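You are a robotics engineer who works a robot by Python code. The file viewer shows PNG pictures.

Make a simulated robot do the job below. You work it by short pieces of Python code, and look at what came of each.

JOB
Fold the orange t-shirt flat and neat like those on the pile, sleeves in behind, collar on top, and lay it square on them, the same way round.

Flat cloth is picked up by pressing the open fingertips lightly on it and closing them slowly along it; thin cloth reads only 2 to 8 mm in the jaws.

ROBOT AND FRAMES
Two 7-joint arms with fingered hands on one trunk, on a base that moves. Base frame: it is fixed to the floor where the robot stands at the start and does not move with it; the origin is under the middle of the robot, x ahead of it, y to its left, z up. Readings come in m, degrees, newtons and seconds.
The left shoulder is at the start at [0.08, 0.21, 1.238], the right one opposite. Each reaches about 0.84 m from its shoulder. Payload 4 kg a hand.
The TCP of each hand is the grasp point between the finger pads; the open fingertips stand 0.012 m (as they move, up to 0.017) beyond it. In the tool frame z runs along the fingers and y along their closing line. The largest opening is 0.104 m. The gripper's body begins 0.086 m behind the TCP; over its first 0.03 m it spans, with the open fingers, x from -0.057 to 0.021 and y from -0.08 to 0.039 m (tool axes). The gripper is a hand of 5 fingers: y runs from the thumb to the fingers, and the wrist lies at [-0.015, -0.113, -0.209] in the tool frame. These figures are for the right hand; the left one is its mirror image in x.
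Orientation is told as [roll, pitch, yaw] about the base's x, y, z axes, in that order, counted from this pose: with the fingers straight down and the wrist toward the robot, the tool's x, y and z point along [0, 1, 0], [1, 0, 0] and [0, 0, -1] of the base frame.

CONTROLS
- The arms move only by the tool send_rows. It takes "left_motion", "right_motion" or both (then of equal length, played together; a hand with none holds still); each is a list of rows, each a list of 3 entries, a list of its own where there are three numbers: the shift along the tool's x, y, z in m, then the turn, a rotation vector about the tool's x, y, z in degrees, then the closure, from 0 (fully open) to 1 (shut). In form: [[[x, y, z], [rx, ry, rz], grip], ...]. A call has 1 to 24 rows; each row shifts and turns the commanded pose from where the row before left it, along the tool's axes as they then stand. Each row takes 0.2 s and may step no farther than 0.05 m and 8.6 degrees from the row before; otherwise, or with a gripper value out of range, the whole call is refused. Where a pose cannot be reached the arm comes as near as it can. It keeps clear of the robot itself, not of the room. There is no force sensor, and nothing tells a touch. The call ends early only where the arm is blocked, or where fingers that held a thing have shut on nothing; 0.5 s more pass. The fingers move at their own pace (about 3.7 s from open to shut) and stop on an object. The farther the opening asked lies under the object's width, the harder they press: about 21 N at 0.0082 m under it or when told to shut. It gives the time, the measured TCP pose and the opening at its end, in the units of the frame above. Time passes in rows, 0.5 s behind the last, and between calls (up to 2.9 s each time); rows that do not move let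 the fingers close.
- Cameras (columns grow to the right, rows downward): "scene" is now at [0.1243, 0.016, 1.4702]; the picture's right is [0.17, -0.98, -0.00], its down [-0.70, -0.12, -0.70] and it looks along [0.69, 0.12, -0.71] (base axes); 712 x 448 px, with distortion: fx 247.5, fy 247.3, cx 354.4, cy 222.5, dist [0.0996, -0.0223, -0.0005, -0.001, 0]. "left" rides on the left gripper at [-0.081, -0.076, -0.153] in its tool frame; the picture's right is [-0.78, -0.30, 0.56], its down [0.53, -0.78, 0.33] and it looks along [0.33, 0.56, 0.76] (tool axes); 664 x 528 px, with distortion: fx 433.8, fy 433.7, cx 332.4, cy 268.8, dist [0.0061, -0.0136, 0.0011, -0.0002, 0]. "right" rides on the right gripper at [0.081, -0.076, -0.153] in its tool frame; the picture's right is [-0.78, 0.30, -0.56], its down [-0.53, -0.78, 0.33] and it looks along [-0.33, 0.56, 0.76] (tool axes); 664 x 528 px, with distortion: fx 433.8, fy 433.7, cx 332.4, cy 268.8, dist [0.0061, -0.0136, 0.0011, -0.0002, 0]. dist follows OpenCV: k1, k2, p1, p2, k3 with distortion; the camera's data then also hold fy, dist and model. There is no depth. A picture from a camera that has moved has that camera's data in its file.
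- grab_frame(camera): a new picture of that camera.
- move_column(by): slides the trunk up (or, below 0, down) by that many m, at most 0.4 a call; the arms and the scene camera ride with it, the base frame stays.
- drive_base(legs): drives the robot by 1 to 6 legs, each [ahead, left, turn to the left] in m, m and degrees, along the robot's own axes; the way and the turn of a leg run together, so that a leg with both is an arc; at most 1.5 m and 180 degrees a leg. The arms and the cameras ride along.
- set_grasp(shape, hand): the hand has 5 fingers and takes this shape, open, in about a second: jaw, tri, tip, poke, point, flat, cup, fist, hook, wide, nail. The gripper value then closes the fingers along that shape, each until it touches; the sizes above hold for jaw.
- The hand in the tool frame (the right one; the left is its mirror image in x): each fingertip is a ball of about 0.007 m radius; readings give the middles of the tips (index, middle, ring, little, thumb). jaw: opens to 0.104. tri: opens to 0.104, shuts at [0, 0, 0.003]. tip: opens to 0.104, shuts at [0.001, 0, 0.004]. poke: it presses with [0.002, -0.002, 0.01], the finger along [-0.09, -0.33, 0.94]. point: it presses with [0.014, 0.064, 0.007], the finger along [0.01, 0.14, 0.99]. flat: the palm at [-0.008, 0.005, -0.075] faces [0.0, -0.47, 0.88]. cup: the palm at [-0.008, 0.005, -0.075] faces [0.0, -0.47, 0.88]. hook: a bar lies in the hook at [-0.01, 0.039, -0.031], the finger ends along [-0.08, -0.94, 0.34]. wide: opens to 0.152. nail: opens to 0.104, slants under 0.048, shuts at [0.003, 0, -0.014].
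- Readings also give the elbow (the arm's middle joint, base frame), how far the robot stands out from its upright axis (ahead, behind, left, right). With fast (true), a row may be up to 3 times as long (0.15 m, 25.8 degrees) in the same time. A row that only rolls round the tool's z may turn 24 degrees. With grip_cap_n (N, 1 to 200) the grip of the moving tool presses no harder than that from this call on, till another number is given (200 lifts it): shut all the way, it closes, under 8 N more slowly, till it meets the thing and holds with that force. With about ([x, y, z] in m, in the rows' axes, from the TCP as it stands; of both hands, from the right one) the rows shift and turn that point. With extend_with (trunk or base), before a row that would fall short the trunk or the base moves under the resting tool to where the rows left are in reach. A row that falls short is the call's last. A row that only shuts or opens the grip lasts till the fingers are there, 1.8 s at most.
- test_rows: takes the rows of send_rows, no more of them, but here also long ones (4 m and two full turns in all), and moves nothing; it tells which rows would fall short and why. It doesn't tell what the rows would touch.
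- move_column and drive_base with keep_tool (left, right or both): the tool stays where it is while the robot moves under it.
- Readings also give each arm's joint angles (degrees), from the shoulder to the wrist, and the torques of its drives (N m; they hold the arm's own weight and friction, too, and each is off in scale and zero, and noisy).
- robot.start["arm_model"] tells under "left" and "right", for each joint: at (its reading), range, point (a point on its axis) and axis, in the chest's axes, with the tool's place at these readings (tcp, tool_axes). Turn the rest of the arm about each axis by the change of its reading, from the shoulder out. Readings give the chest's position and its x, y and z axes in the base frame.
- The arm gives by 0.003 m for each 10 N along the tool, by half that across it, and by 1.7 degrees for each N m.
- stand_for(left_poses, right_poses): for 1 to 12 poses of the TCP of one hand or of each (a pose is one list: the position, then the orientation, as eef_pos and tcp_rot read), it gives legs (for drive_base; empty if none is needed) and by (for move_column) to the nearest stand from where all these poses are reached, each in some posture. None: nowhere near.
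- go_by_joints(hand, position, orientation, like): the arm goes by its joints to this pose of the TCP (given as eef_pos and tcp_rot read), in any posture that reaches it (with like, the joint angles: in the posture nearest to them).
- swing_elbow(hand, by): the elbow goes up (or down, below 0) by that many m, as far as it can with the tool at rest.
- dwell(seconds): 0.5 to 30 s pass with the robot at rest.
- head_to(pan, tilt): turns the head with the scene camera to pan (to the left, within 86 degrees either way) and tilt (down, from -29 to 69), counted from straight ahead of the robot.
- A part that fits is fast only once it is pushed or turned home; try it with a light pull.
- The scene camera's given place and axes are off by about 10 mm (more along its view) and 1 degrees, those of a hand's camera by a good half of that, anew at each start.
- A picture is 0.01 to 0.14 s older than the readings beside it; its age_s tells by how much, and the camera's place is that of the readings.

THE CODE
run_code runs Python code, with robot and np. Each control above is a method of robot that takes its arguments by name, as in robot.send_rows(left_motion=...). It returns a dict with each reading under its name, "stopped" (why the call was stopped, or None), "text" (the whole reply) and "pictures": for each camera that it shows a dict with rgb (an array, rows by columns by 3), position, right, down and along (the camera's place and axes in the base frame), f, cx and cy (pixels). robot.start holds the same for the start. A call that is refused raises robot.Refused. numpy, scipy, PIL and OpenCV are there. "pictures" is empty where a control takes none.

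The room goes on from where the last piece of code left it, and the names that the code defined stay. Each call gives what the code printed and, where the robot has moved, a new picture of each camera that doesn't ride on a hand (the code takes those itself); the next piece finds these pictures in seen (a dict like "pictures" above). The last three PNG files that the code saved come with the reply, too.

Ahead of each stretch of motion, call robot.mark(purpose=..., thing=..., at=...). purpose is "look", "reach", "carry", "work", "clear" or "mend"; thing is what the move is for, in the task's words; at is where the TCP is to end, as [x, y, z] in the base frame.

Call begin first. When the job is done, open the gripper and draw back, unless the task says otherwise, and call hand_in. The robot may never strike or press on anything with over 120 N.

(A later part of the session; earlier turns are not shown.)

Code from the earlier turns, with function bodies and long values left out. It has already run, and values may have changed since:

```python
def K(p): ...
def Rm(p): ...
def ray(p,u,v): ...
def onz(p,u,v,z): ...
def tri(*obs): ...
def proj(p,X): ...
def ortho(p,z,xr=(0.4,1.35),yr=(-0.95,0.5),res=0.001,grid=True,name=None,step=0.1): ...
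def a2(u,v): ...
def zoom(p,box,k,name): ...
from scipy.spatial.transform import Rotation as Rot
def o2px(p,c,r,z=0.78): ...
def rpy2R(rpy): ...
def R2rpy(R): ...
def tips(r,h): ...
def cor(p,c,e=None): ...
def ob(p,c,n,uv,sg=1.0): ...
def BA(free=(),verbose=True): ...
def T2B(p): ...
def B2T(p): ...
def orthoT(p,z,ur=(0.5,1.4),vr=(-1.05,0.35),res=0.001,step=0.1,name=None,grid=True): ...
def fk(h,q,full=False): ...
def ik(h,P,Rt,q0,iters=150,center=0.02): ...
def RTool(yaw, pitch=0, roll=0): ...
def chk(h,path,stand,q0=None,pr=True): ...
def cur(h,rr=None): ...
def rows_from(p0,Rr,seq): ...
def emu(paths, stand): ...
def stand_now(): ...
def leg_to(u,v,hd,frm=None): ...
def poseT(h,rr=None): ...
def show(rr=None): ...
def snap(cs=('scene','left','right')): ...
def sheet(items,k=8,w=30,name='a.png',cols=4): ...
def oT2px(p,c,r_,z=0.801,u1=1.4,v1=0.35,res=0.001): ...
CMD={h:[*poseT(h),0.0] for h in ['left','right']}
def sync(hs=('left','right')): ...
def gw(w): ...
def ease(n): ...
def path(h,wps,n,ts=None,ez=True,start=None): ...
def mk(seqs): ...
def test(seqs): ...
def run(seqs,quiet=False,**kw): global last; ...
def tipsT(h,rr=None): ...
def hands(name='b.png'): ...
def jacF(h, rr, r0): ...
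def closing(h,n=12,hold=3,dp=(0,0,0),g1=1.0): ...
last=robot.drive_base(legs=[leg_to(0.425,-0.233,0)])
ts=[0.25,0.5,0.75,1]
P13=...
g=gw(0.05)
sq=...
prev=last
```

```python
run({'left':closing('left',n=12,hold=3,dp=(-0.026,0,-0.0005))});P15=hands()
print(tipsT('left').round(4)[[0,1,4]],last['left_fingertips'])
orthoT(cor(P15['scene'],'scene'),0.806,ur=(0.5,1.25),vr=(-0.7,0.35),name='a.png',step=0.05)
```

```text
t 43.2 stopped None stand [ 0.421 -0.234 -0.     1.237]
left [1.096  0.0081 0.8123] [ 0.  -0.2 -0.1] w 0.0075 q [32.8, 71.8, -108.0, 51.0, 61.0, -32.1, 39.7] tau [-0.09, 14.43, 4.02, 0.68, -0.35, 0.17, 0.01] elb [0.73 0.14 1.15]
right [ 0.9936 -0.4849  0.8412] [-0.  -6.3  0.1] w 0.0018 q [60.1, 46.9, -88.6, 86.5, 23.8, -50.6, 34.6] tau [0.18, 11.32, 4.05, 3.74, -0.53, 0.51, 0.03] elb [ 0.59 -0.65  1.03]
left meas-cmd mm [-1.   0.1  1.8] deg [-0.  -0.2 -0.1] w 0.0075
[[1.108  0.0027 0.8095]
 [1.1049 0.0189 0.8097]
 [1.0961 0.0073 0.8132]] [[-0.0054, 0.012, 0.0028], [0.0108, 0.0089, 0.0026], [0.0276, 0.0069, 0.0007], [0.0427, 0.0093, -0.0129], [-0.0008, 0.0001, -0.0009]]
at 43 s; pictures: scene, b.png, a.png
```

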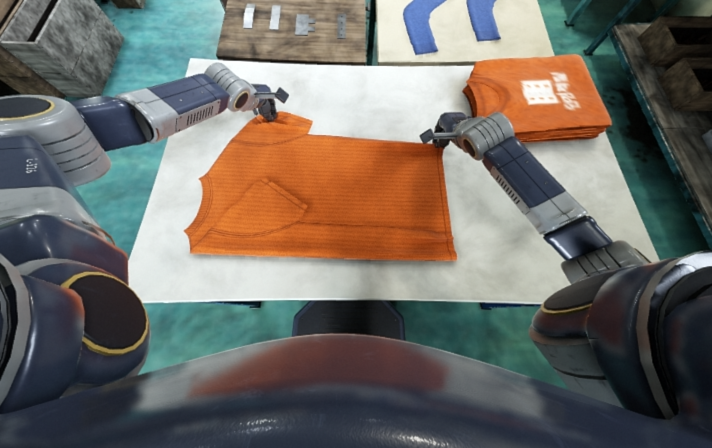

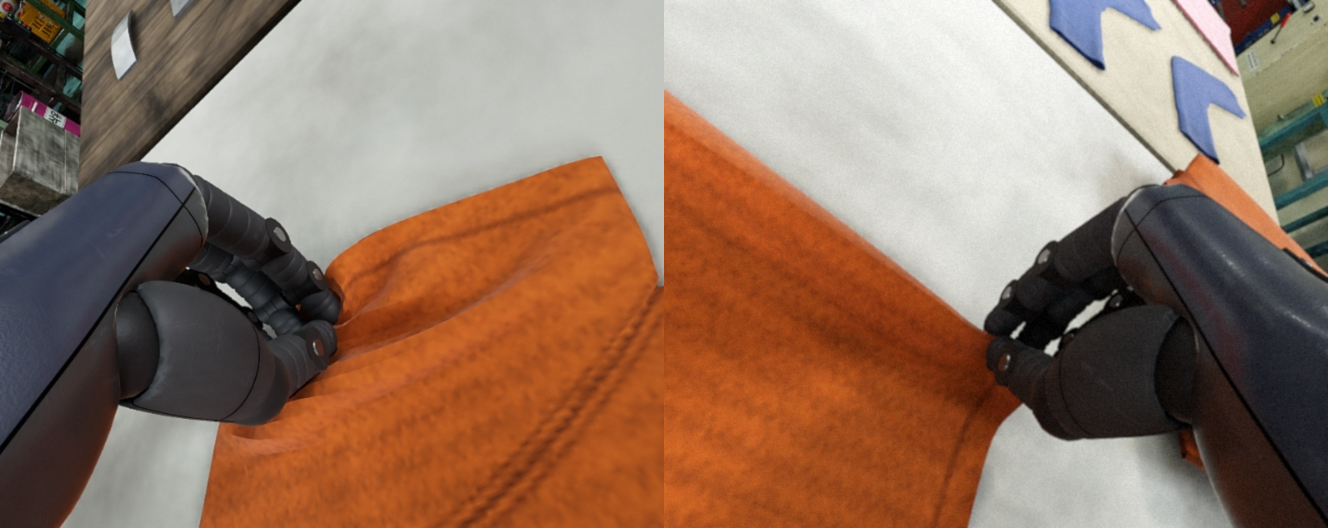

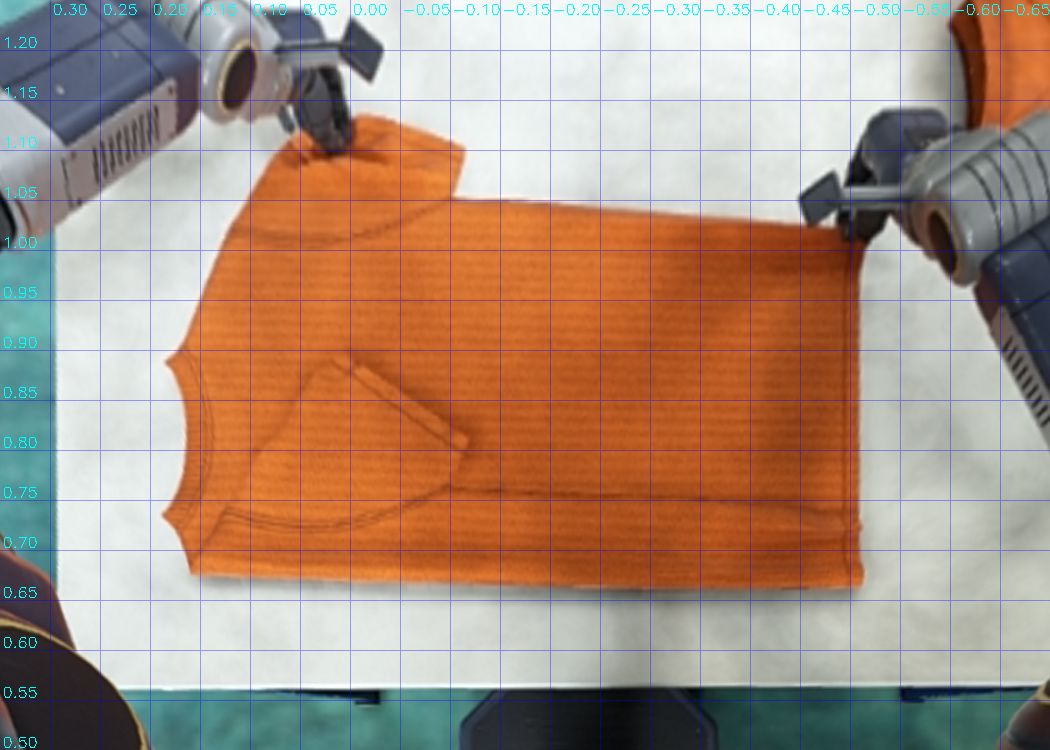

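```python
sq={'left':path('left',[([1.055,0.008,0.895],RTool(0,-8),1),([0.955,0.010,0.94],RTool(0,-16),1),([0.865,0.012,0.905],RTool(0,-22),1),([0.82,0.013,0.84],RTool(0,-25),1)],20,ts),
    'right':path('right',[([0.982,-0.485,0.855],RTool(0,-12),1),([0.945,-0.485,0.868],RTool(0,-20),1),([0.905,-0.485,0.857],RTool(0,-28),1),([0.883,-0.485,0.833],RTool(0,-35),1)],20,ts)}
def run(seqs,quiet=False,**kw):
    global last
    last=robot.send_rows(**mk(seqs),**kw)
    for h,q in seqs.items(): CMD[h]=[np.array(q[-1][0]),q[-1][1],q[-1][2]]
    if not quiet: show()
    for h in seqs:
        p,Rr=poseT(h);print(h,'meas-cmd mm',((p-CMD[h][0])*1000).round(1),'deg',Rot.from_matrix(Rr@CMD[h][1].T).as_rotvec(degrees=True).round(1),'w',last[h+'_width'])
    if last['stopped']: print('STOPPED',last['stopped']);sync(tuple(seqs))
    return not last['stopped']
if test(sq):
    robot.mark(purpose="work",thing="orange t-shirt, fold the far side and sleeve in",at=list(T2B([0.82,0.013,0.84])))
    run(sq);P16=hands()
    orthoT(cor(P16['scene'],'scene'),0.808,ur=(0.5,1.1),vr=(-0.7,0.35),name='a.png',step=0.05)
```

```text
left_motion 20 max step 0.034 2.28
right_motion 20 max step 0.0126 2.28
every row is in reach

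t 47.3 stopped stopped in row 19 (left hand): the held thing left the tool; the commanded pose is now the measured one stand [ 0.421 -0.234 -0.     1.237]
left [0.8225 0.0131 0.8521] [ -0.1 -24.4   0.1] w 0.0 q [99.5, 60.9, -145.2, 117.2, -40.7, -41.8, 96.0] tau [-0.31, 7.58, 3.83, 5.78, -0.96, -0.33, 0.04] elb [0.45 0.24 1.11]
right [ 0.8838 -0.4846  0.8372] [ -0.2 -33.9   0.2] w 0.0018 q [106.6, 43.7, -137.9, 103.4, -56.3, -27.7, 95.3] tau [-0.41, 6.48, 3.01, 4.7, -0.55, -0.15, 0.0] elb [ 0.43 -0.65  1.03]
left meas-cmd mm [ 2.5  0.1 12.1] deg [-0.1  0.6  0.1] w 0.0
right meas-cmd mm [0.8 0.4 4.2] deg [-0.2  1.1  0.1] w 0.0018
STOPPED stopped in row 19 (left hand): the held thing left the tool; the commanded pose is now the measured one
at 47 s; pictures: scene, b.png, a.png
```

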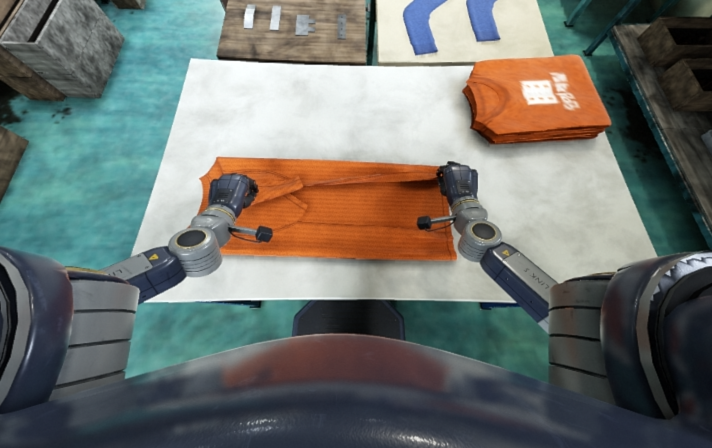

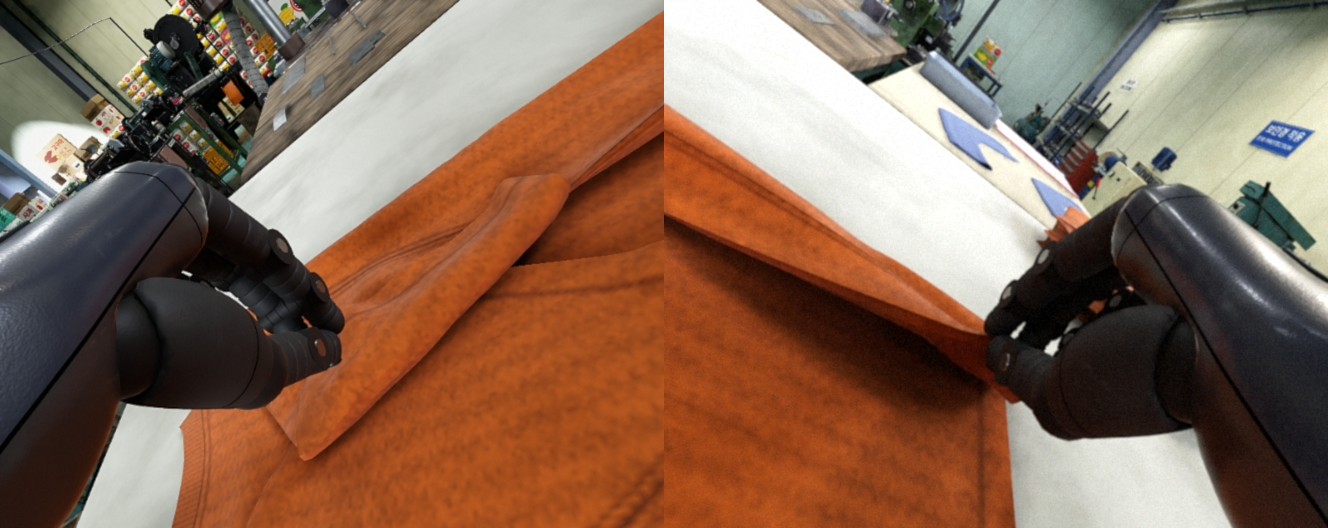

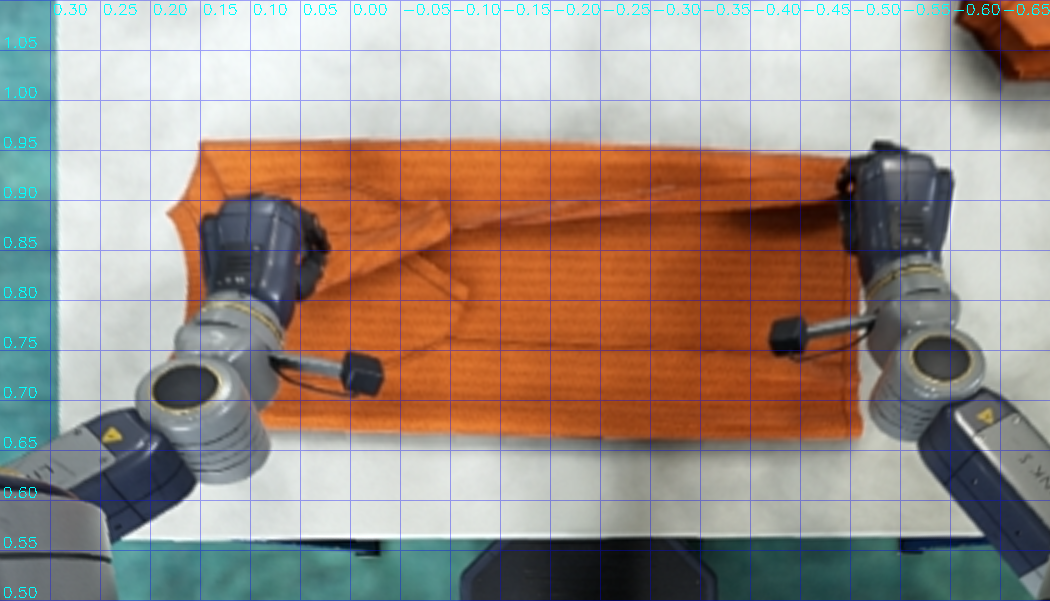

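```python
zoom(P16['left'],(230,100,664,500),3,'a.png')
zoom(P16['scene'],(190,145,470,270),6,'b.png')
zoom(P16['right'],(0,90,400,450),3,'c.png')
```

```text
at 47 s; pictures: a.png, b.png, c.png
```

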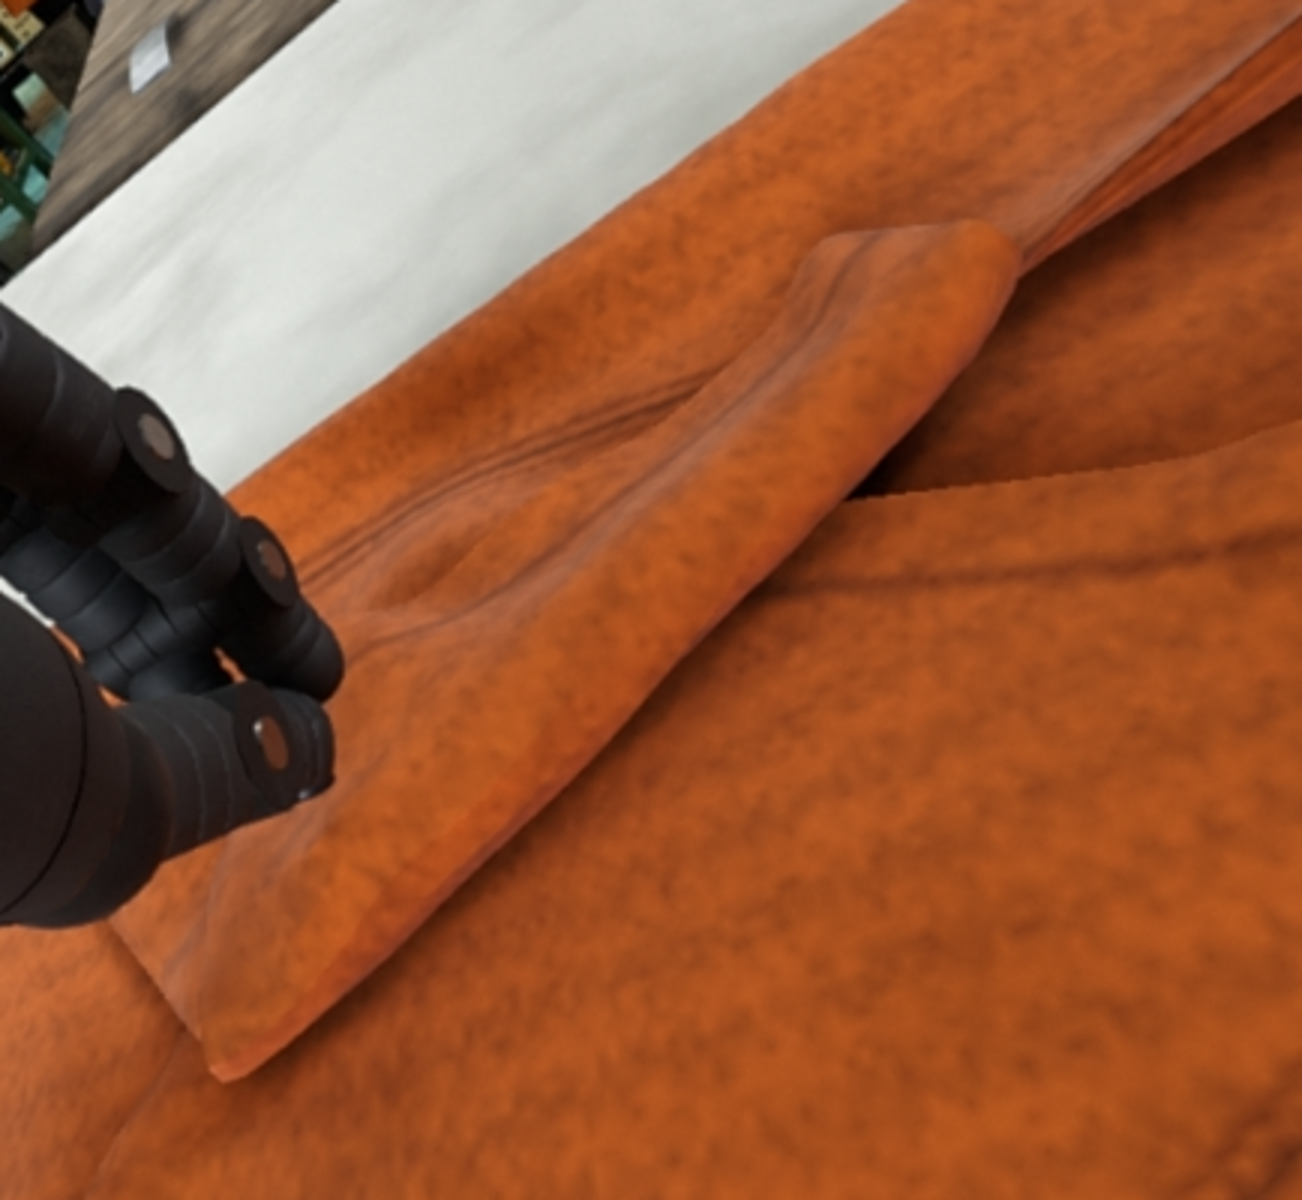

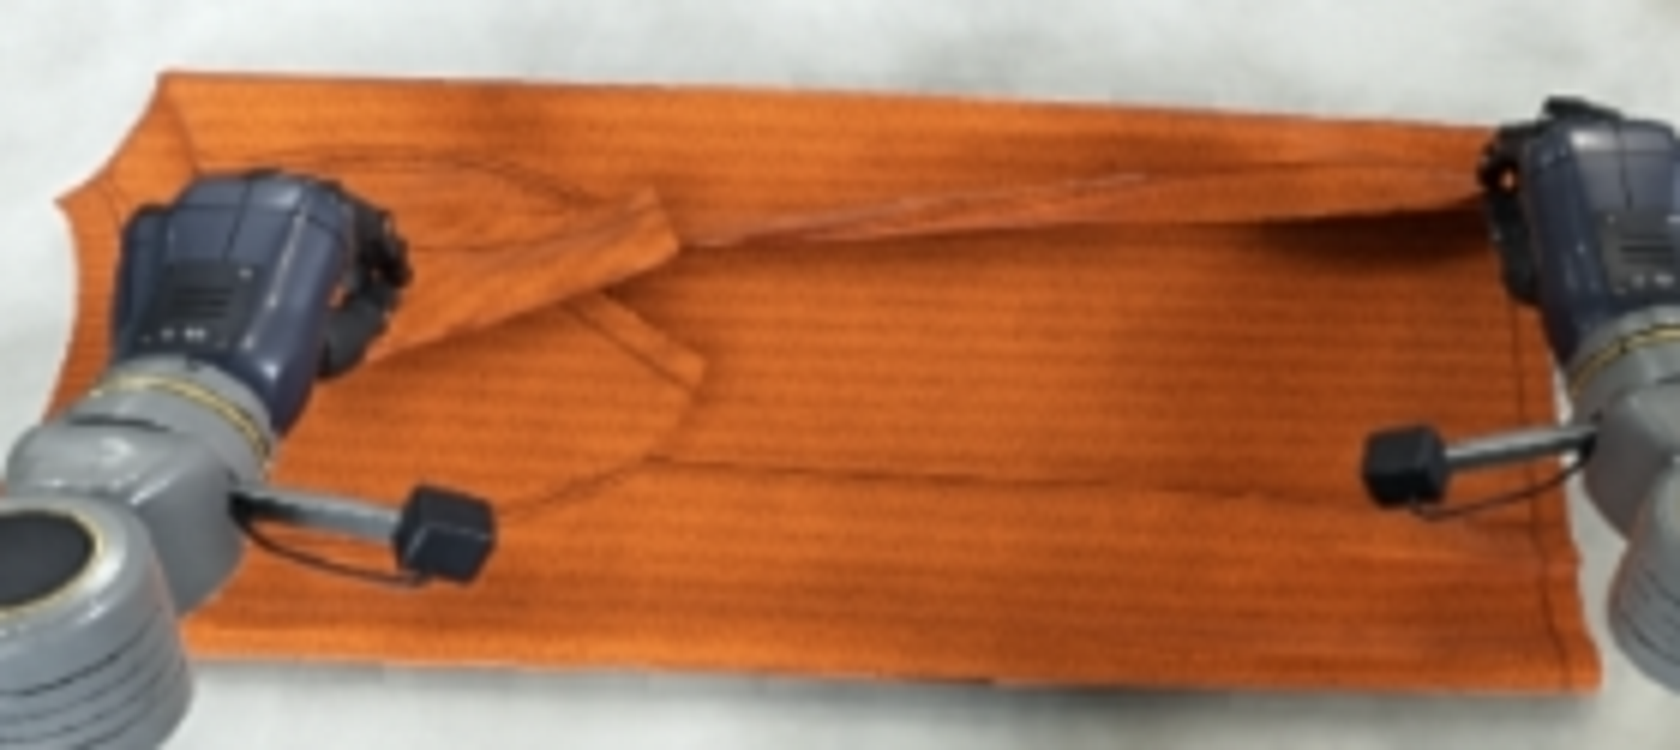

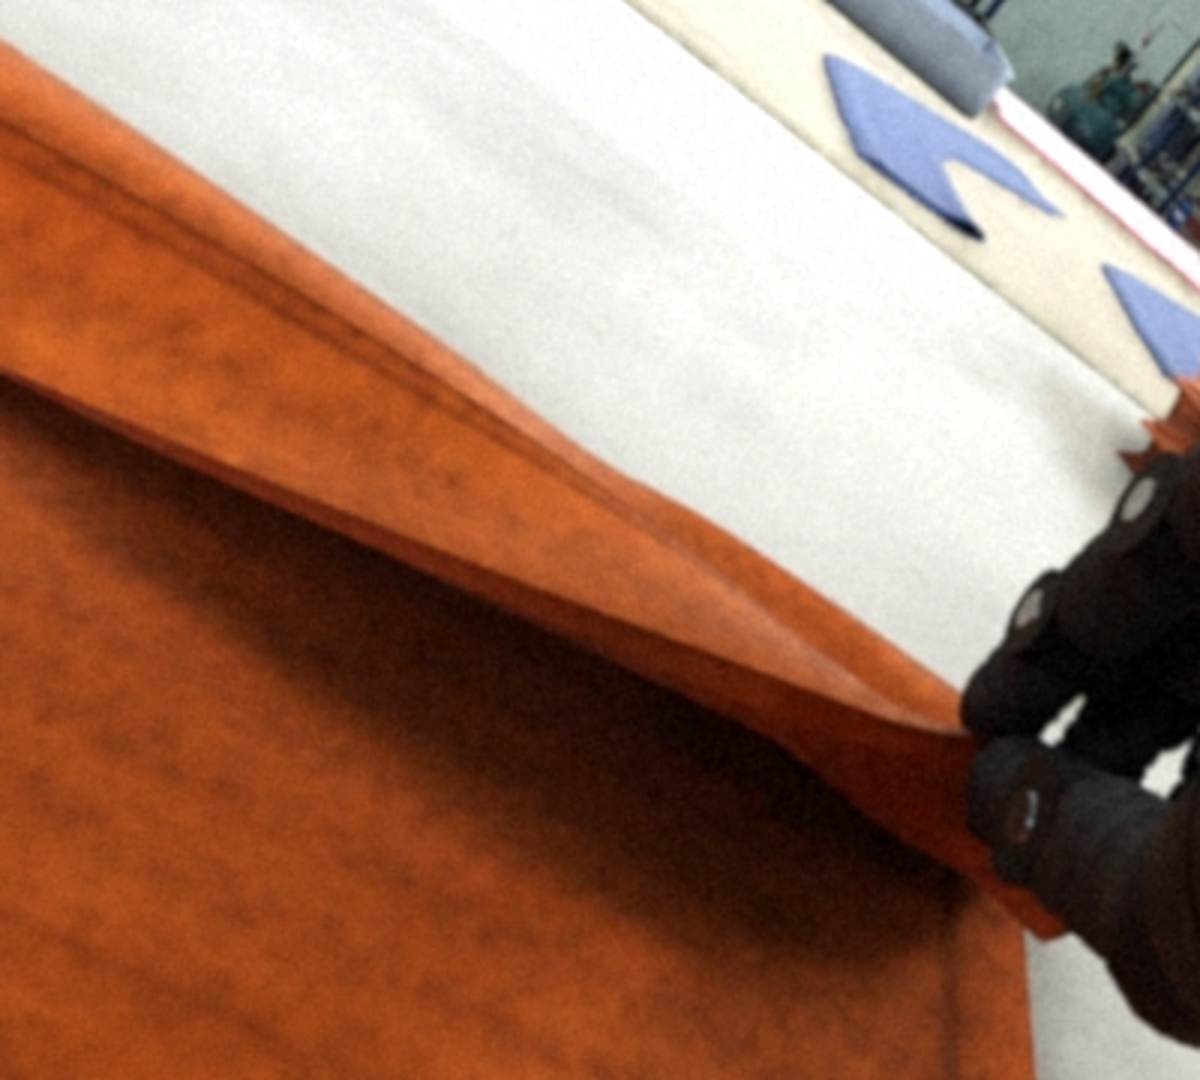

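```python
g4=gw(0.024)
sq={'left':path('left',[([0.885,0.012,0.866],RTool(0,-8),gw(0.005)),([0.90,0.008,0.832],RTool(0,0),gw(0.005)),([0.82,-0.008,0.830],RTool(0,4),gw(0.005)),([0.735,-0.022,0.829],RTool(0,10),gw(0.005)),([0.72,-0.02,0.90],RTool(0,12),gw(0.02))],24,[0.18,0.32,0.58,0.84,1],ez=False),
    'right':path('right',[([0.884,-0.485,0.832],RTool(0,-25),gw(0.012)),([0.875,-0.483,0.828],RTool(0,-10),g4),([0.835,-0.478,0.826],RTool(0,0),g4),([0.795,-0.475,0.825],RTool(0,0),g4),([0.78,-0.48,0.89],RTool(0,0),g4)],24,[0.18,0.32,0.58,0.84,1],ez=False)}
if test(sq):
    robot.mark(purpose="work",thing="orange t-shirt, smooth the far sleeve and side",at=list(T2B([0.735,-0.022,0.829])))
    run(sq);P17=hands()
    orthoT(cor(P17['scene'],'scene'),0.81,ur=(0.5,1.1),vr=(-0.7,0.35),name='a.png',step=0.05)
    zoom(P17['scene'],(180,145,470,275),6,'c.png')
```

```text
left_motion 24 max step 0.026 3.8
right_motion 24 max step 0.024 4.46
every row is in reach

t 53.3 stopped None stand [ 0.421 -0.234 -0.     1.238]
left [ 0.7185 -0.0196  0.8997] [ 0.  12.1  0.1] w 0.0218 q [72.8, 87.7, -128.5, 136.6, 31.3, -61.2, 83.8] tau [0.41, 9.27, 3.32, 3.37, -0.71, -0.01, 0.07] elb [0.58 0.27 1.24]
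right [ 0.7791 -0.4787  0.8895] [-0.2 -0.1 -0.1] w 0.0244 q [81.4, 80.2, -129.1, 129.7, 15.8, -54.1, 78.2] tau [-0.21, 8.93, 3.32, 2.88, -0.81, 0.02, 0.07] elb [ 0.53 -0.74  1.2 ]
left meas-cmd mm [-1.5  0.4 -0.3] deg [-0.   0.1  0.1] w 0.0218
right meas-cmd mm [-0.9  1.3 -0.5] deg [-0.2 -0.1 -0.1] w 0.0244
at 53 s; pictures: scene, b.png, a.png, c.png
```

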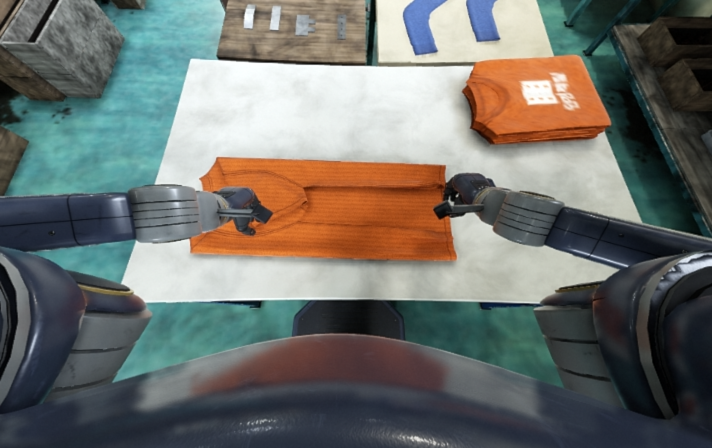

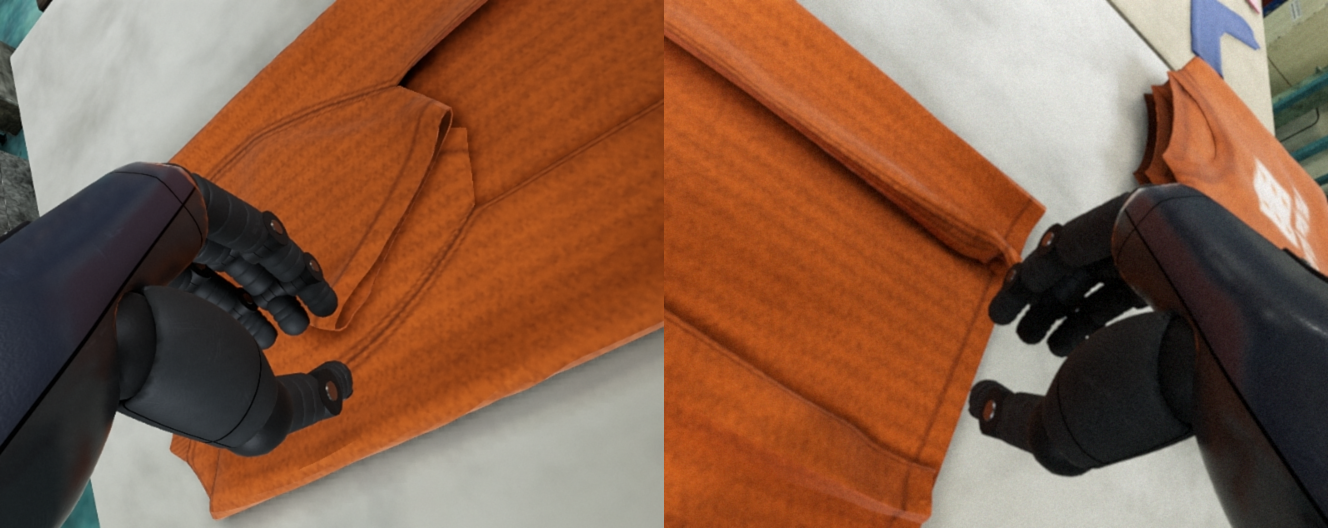

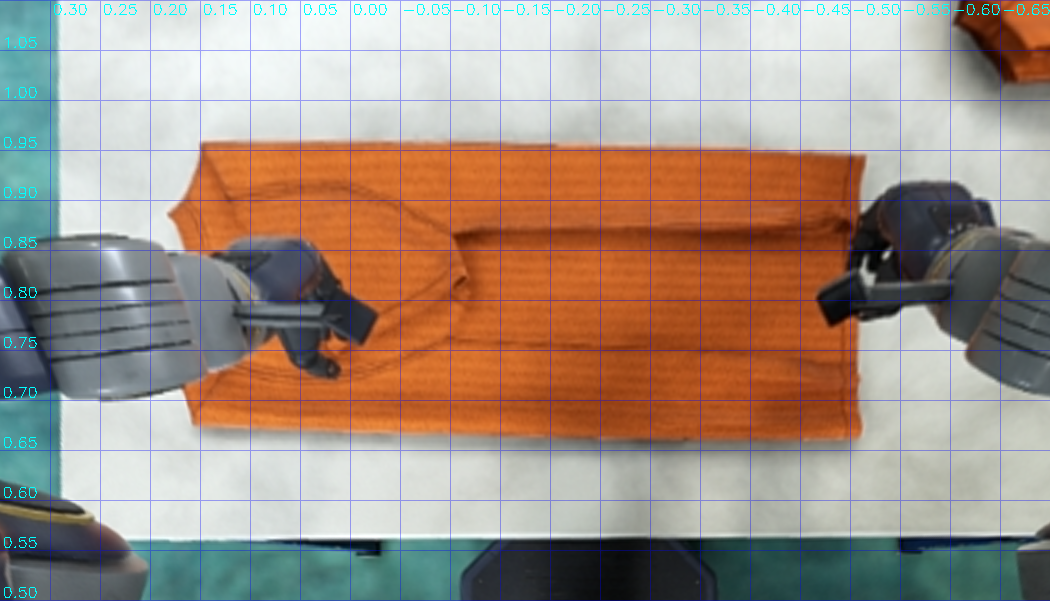

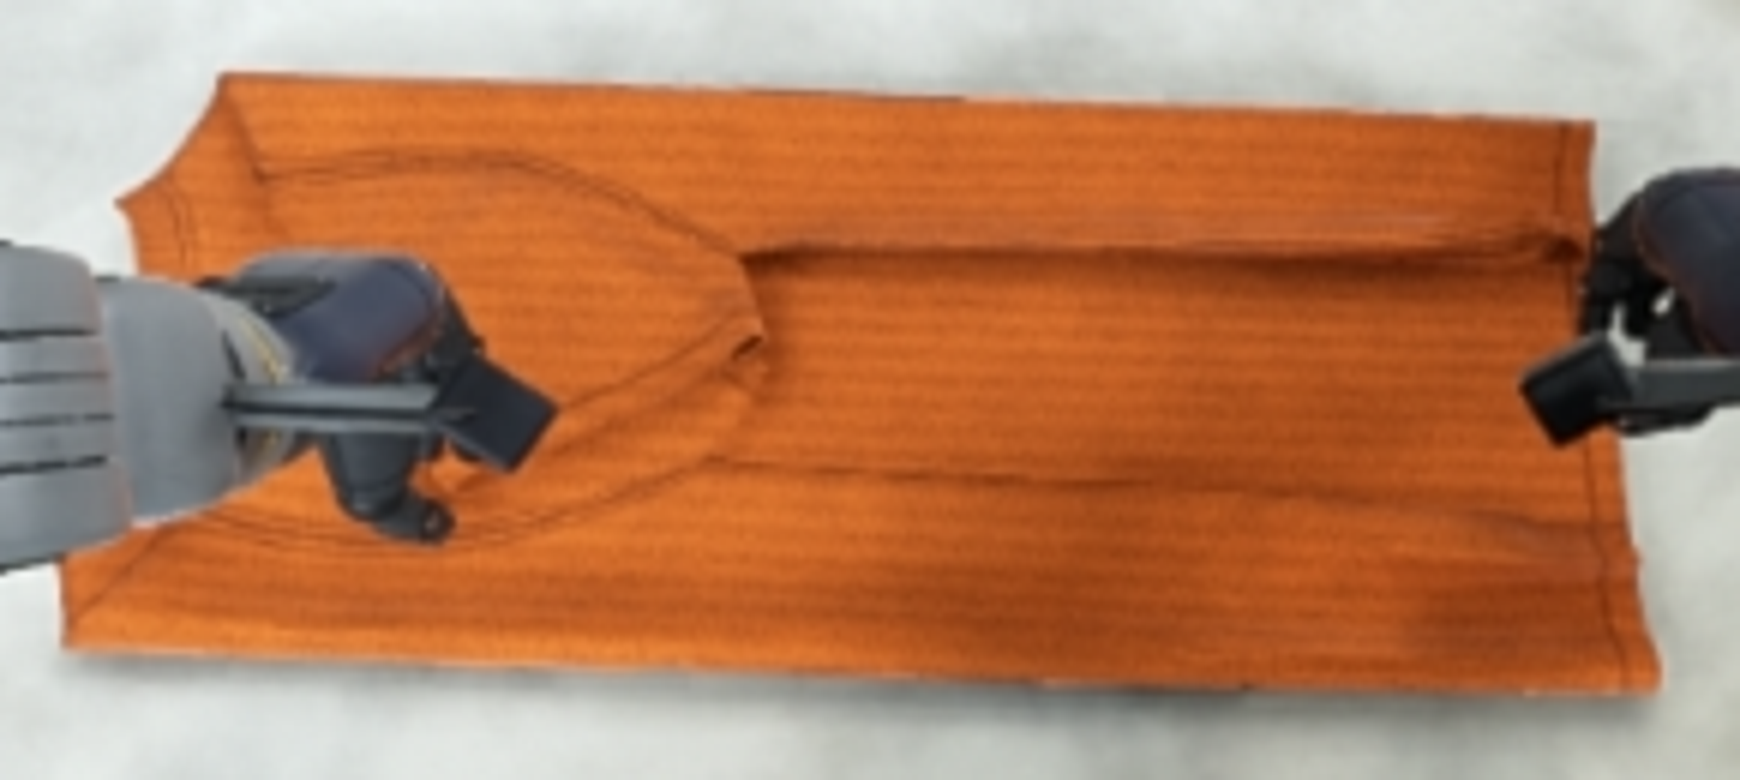

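```python
zoom(P17['right'],(0,0,420,330),4,'a.png')
zoom(P17['left'],(300,0,664,260),4,'b.png')
orthoT(cor(P17['right'],'right'),0.81,ur=(0.68,1.0),vr=(-0.58,-0.15),res=0.0004,name='c.png',step=0.05)
```

```text
at 53 s; pictures: a.png, b.png, c.png
```

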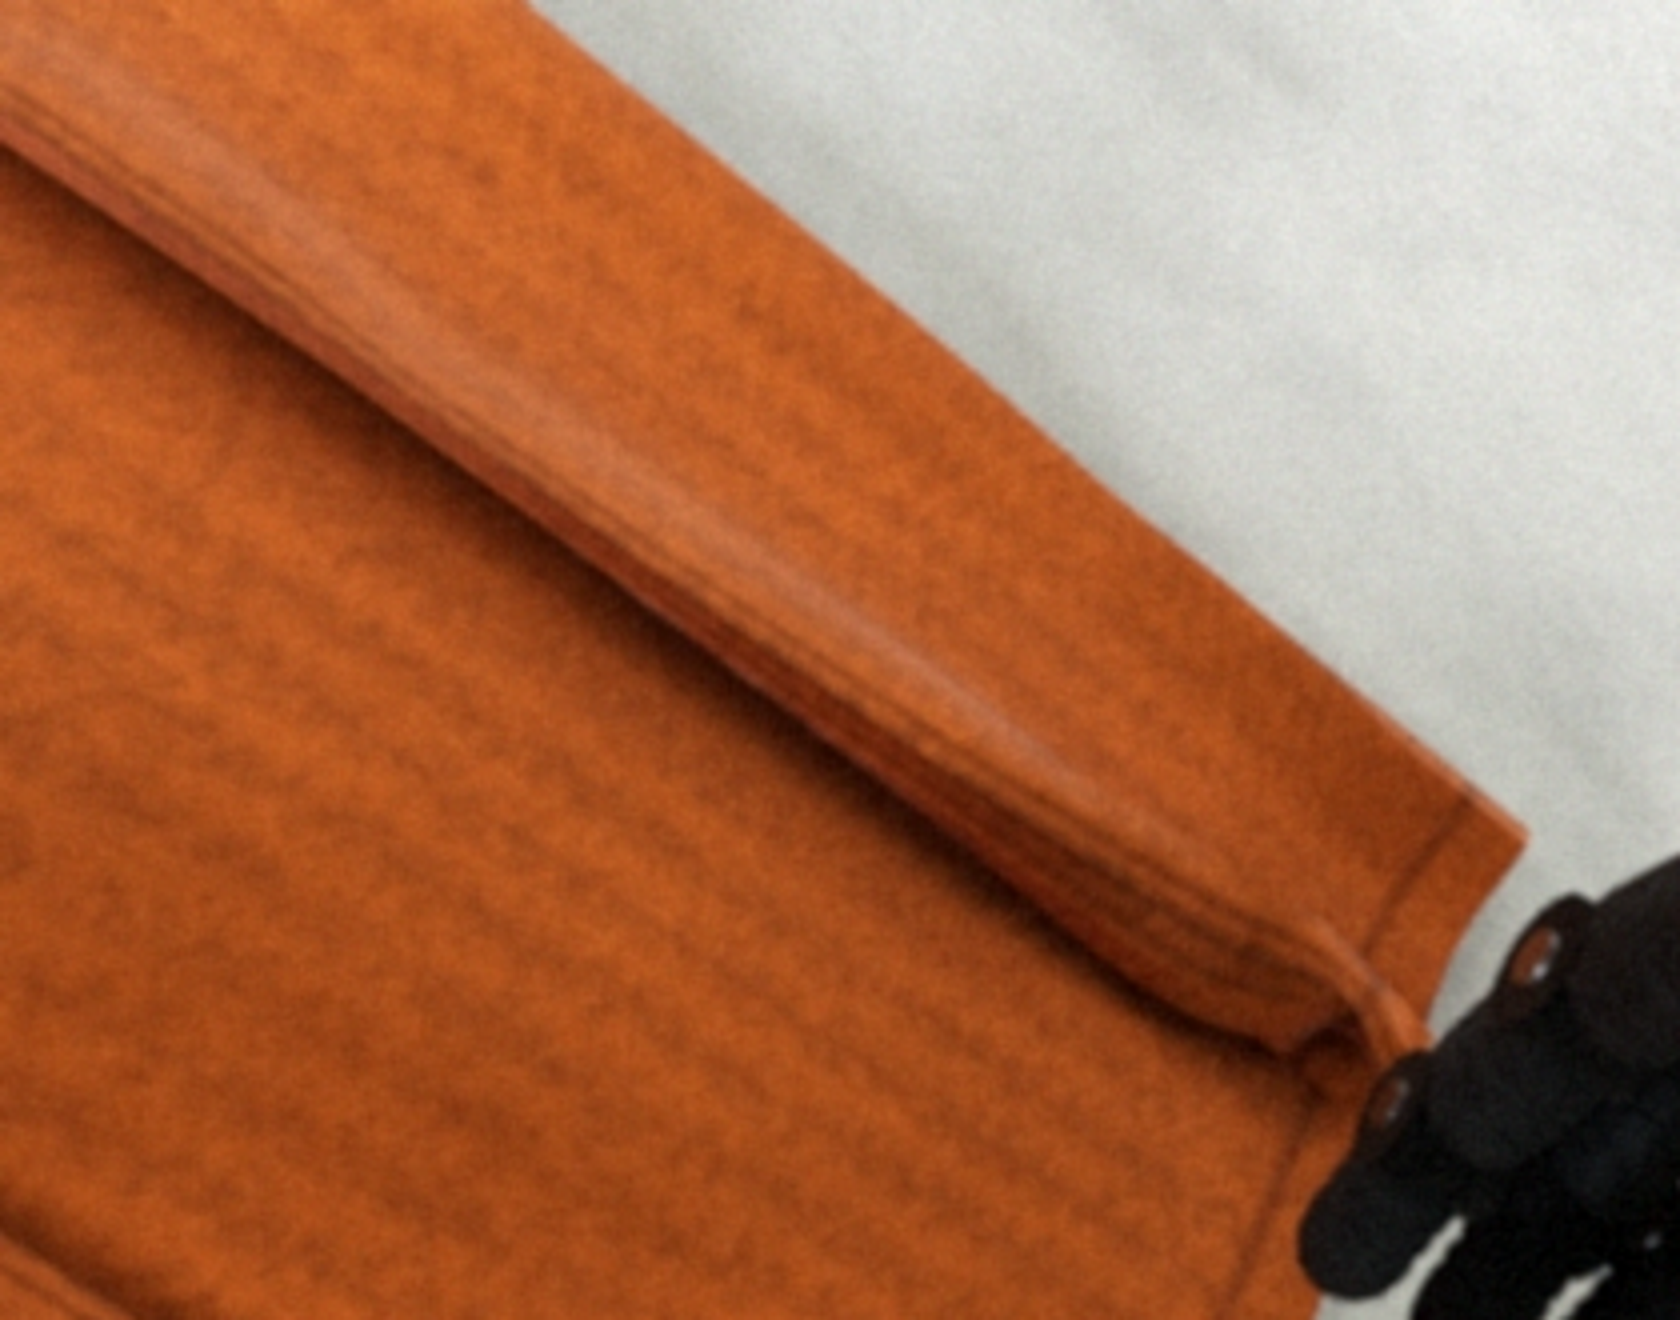

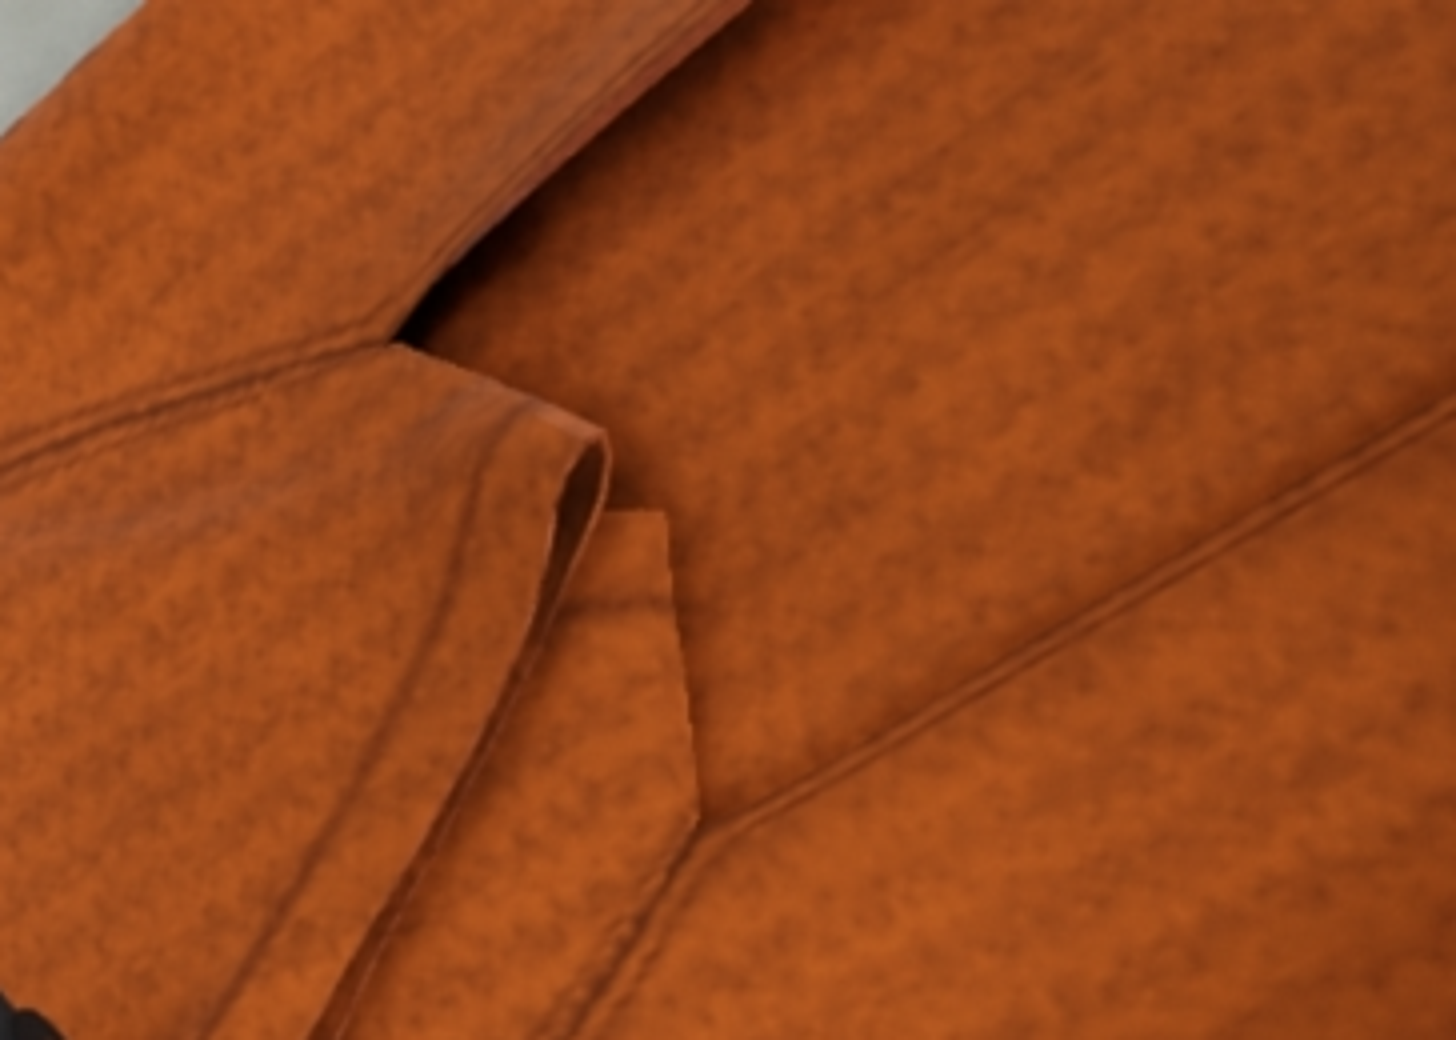

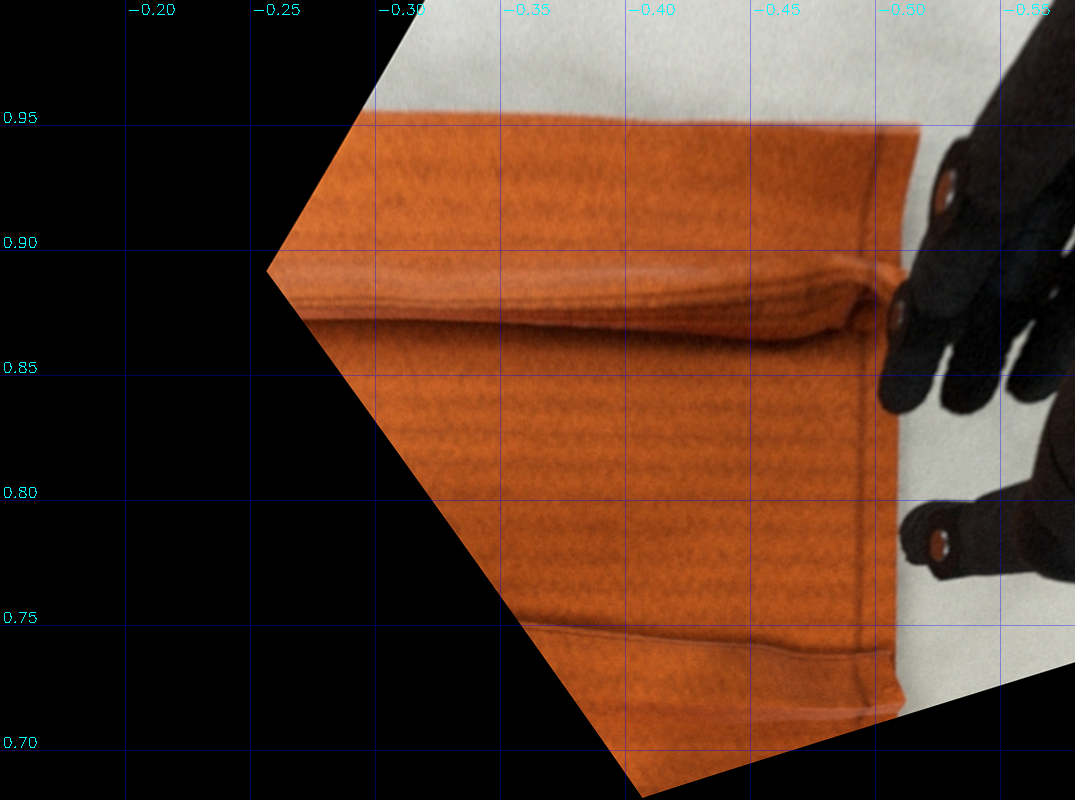

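```python
TIP={'left':np.array([[-0.0067,0.008,0.0036],[0.0113,0.007,0.0036],[0.028,0.007,0.0005],[-0.0004,-0.008,0.0032]]),
     'right':np.array([[0.0055,0.008,0.004],[-0.0115,0.007,0.004],[-0.027,0.007,0.0003],[0.0,-0.008,0.0032]])}
def tcp_for(h,uv,Rr,zc):
    w=TIP[h]@Rr.T;i=np.argmin(w[:,2]);return np.array([uv[0],uv[1],zc])-w[i]
def R2d(a): a=np.radians(a);return np.array([[np.cos(a),-np.sin(a)],[np.sin(a),np.cos(a)]])
PHI=-88.84;H0=np.array([0.8035,-0.510]);H1=np.array([0.515,-0.22])
C=np.linalg.solve(np.eye(2)-R2d(PHI),H1-R2d(PHI)@H0);print('C',C)
PL=np.array([0.816,0.12]);PR=np.array([0.807,-0.355]);gs=gw(0.004)
def spin(h,t,zc=0.8075):
    p=C+R2d(PHI*t)@((PL if h=='left' else PR)-C)
    Rr=RTool(35-62*t,-14-10*t) if h=='left' else RTool(85-55*t,12+6*t)
    return (tcp_for(h,p,Rr,zc),Rr,gs)
app={}
for h in ['left','right']:
    P,Rr,_=spin(h,0)
    app[h]=path(h,[(P+[0,0,0.05],Rr,gs),(P+[0,0,0.012],Rr,gs),(P,Rr,gs)],20,[0.72,0.87,1],ez=False)
test(app)
test({h:app[h][1::2]+[spin(h,t) for t in np.linspace(0.1,1,10)] for h in app})
for h in app: chk(h,[x[:2] for x in app[h][::6]]+[spin(h,t)[:2] for t in (0,.25,.5,.75,1)],stand_now(),last[h+'_joint angles'])
```

```text
C [ 0.80721577 -0.21779957]
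left_motion 20 max step 0.0218 3.01
right_motion 20 max step 0.0151 5.95
every row is in reach

left_motion 20 max step 0.0529 6.28
right_motion 20 max step 0.0293 11.9
every row is in reach

l [ 0.73 -0.    0.9 ] err 0.000 0.0 [  84.   75. -122.  134.   32.  -68.   67.] elb [0.51 0.27 1.17]
l [0.79 0.08 0.89] err 0.000 0.0 [  88.   79. -124.  125.   20.  -60.   79.] elb [0.49 0.27 1.19]
l [0.82 0.12 0.87] err 0.000 0.0 [  89.   69. -128.  118.   -1.  -66.   95.] elb [0.49 0.26 1.14]
l [0.82 0.12 0.82] err 0.000 0.0 [  91.   59. -134.  109.  -14.  -65.  101.] elb [0.48 0.24 1.1 ]
l [0.82 0.12 0.81] err 0.000 0.0 [  91.   59. -135.  109.  -14.  -65.  102.] elb [0.48 0.24 1.1 ]
l [0.95 0.09 0.81] err 0.000 0.0 [  77.   47. -110.   91.   -7.  -47.   73.] elb [0.53 0.2  1.04]
l [1.06 0.02 0.81] err 0.000 0.0 [ 51.  49. -94.  70.   1. -33.  63.] elb [0.62 0.16 1.04]
l [ 1.13 -0.09  0.81] err 0.000 0.0 [ 27.  55. -88.  49.  11. -18.  57.] elb [0.71 0.1  1.06]
l [ 1.15 -0.22  0.81] err 0.000 0.0 [   4.   62. -100.   27.   28.    0.   57.] elb [0.76 0.01 1.1 ]
r [ 0.78 -0.47  0.89] err 0.000 0.0 [  85.   71. -123.  128.   23.  -55.   59.] elb [ 0.51 -0.73  1.15]
r [ 0.8  -0.4   0.88] err 0.000 0.0 [  71.   66. -111.  118.   49.  -55.   15.] elb [ 0.57 -0.71  1.12]
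r [ 0.81 -0.36  0.87] err 0.000 0.0 [  56.   65. -103.  103.   74.  -61.  -29.] elb [ 0.64 -0.68  1.12]
r [ 0.81 -0.36  0.82] err 0.000 0.0 [  55.   53. -101.   95.   70.  -66.  -45.] elb [ 0.62 -0.65  1.06]
r [ 0.81 -0.36  0.81] err 0.000 0.0 [ 56.  49. -98.  94.  66. -69. -46.] elb [ 0.61 -0.64  1.04]
r [ 0.76 -0.35  0.81] err 0.000 0.0 [  70.   40. -107.  108.   49.  -72.  -28.] elb [ 0.55 -0.63  1.01]
r [ 0.71 -0.32  0.81] err 0.000 0.0 [  68.   43. -121.  116.   35.  -69.    4.] elb [ 0.56 -0.65  1.03]
r [ 0.68 -0.28  0.81] err 0.000 0.0 [  52.   44. -123.  118.   23.  -74.   39.] elb [ 0.62 -0.62  1.03]
r [ 0.67 -0.23  0.81] err 0.000 0.0 [  33.   36. -113.  113.   17.  -86.   58.] elb [ 0.64 -0.56  1.  ]
at 53 s; pictures: scene
```

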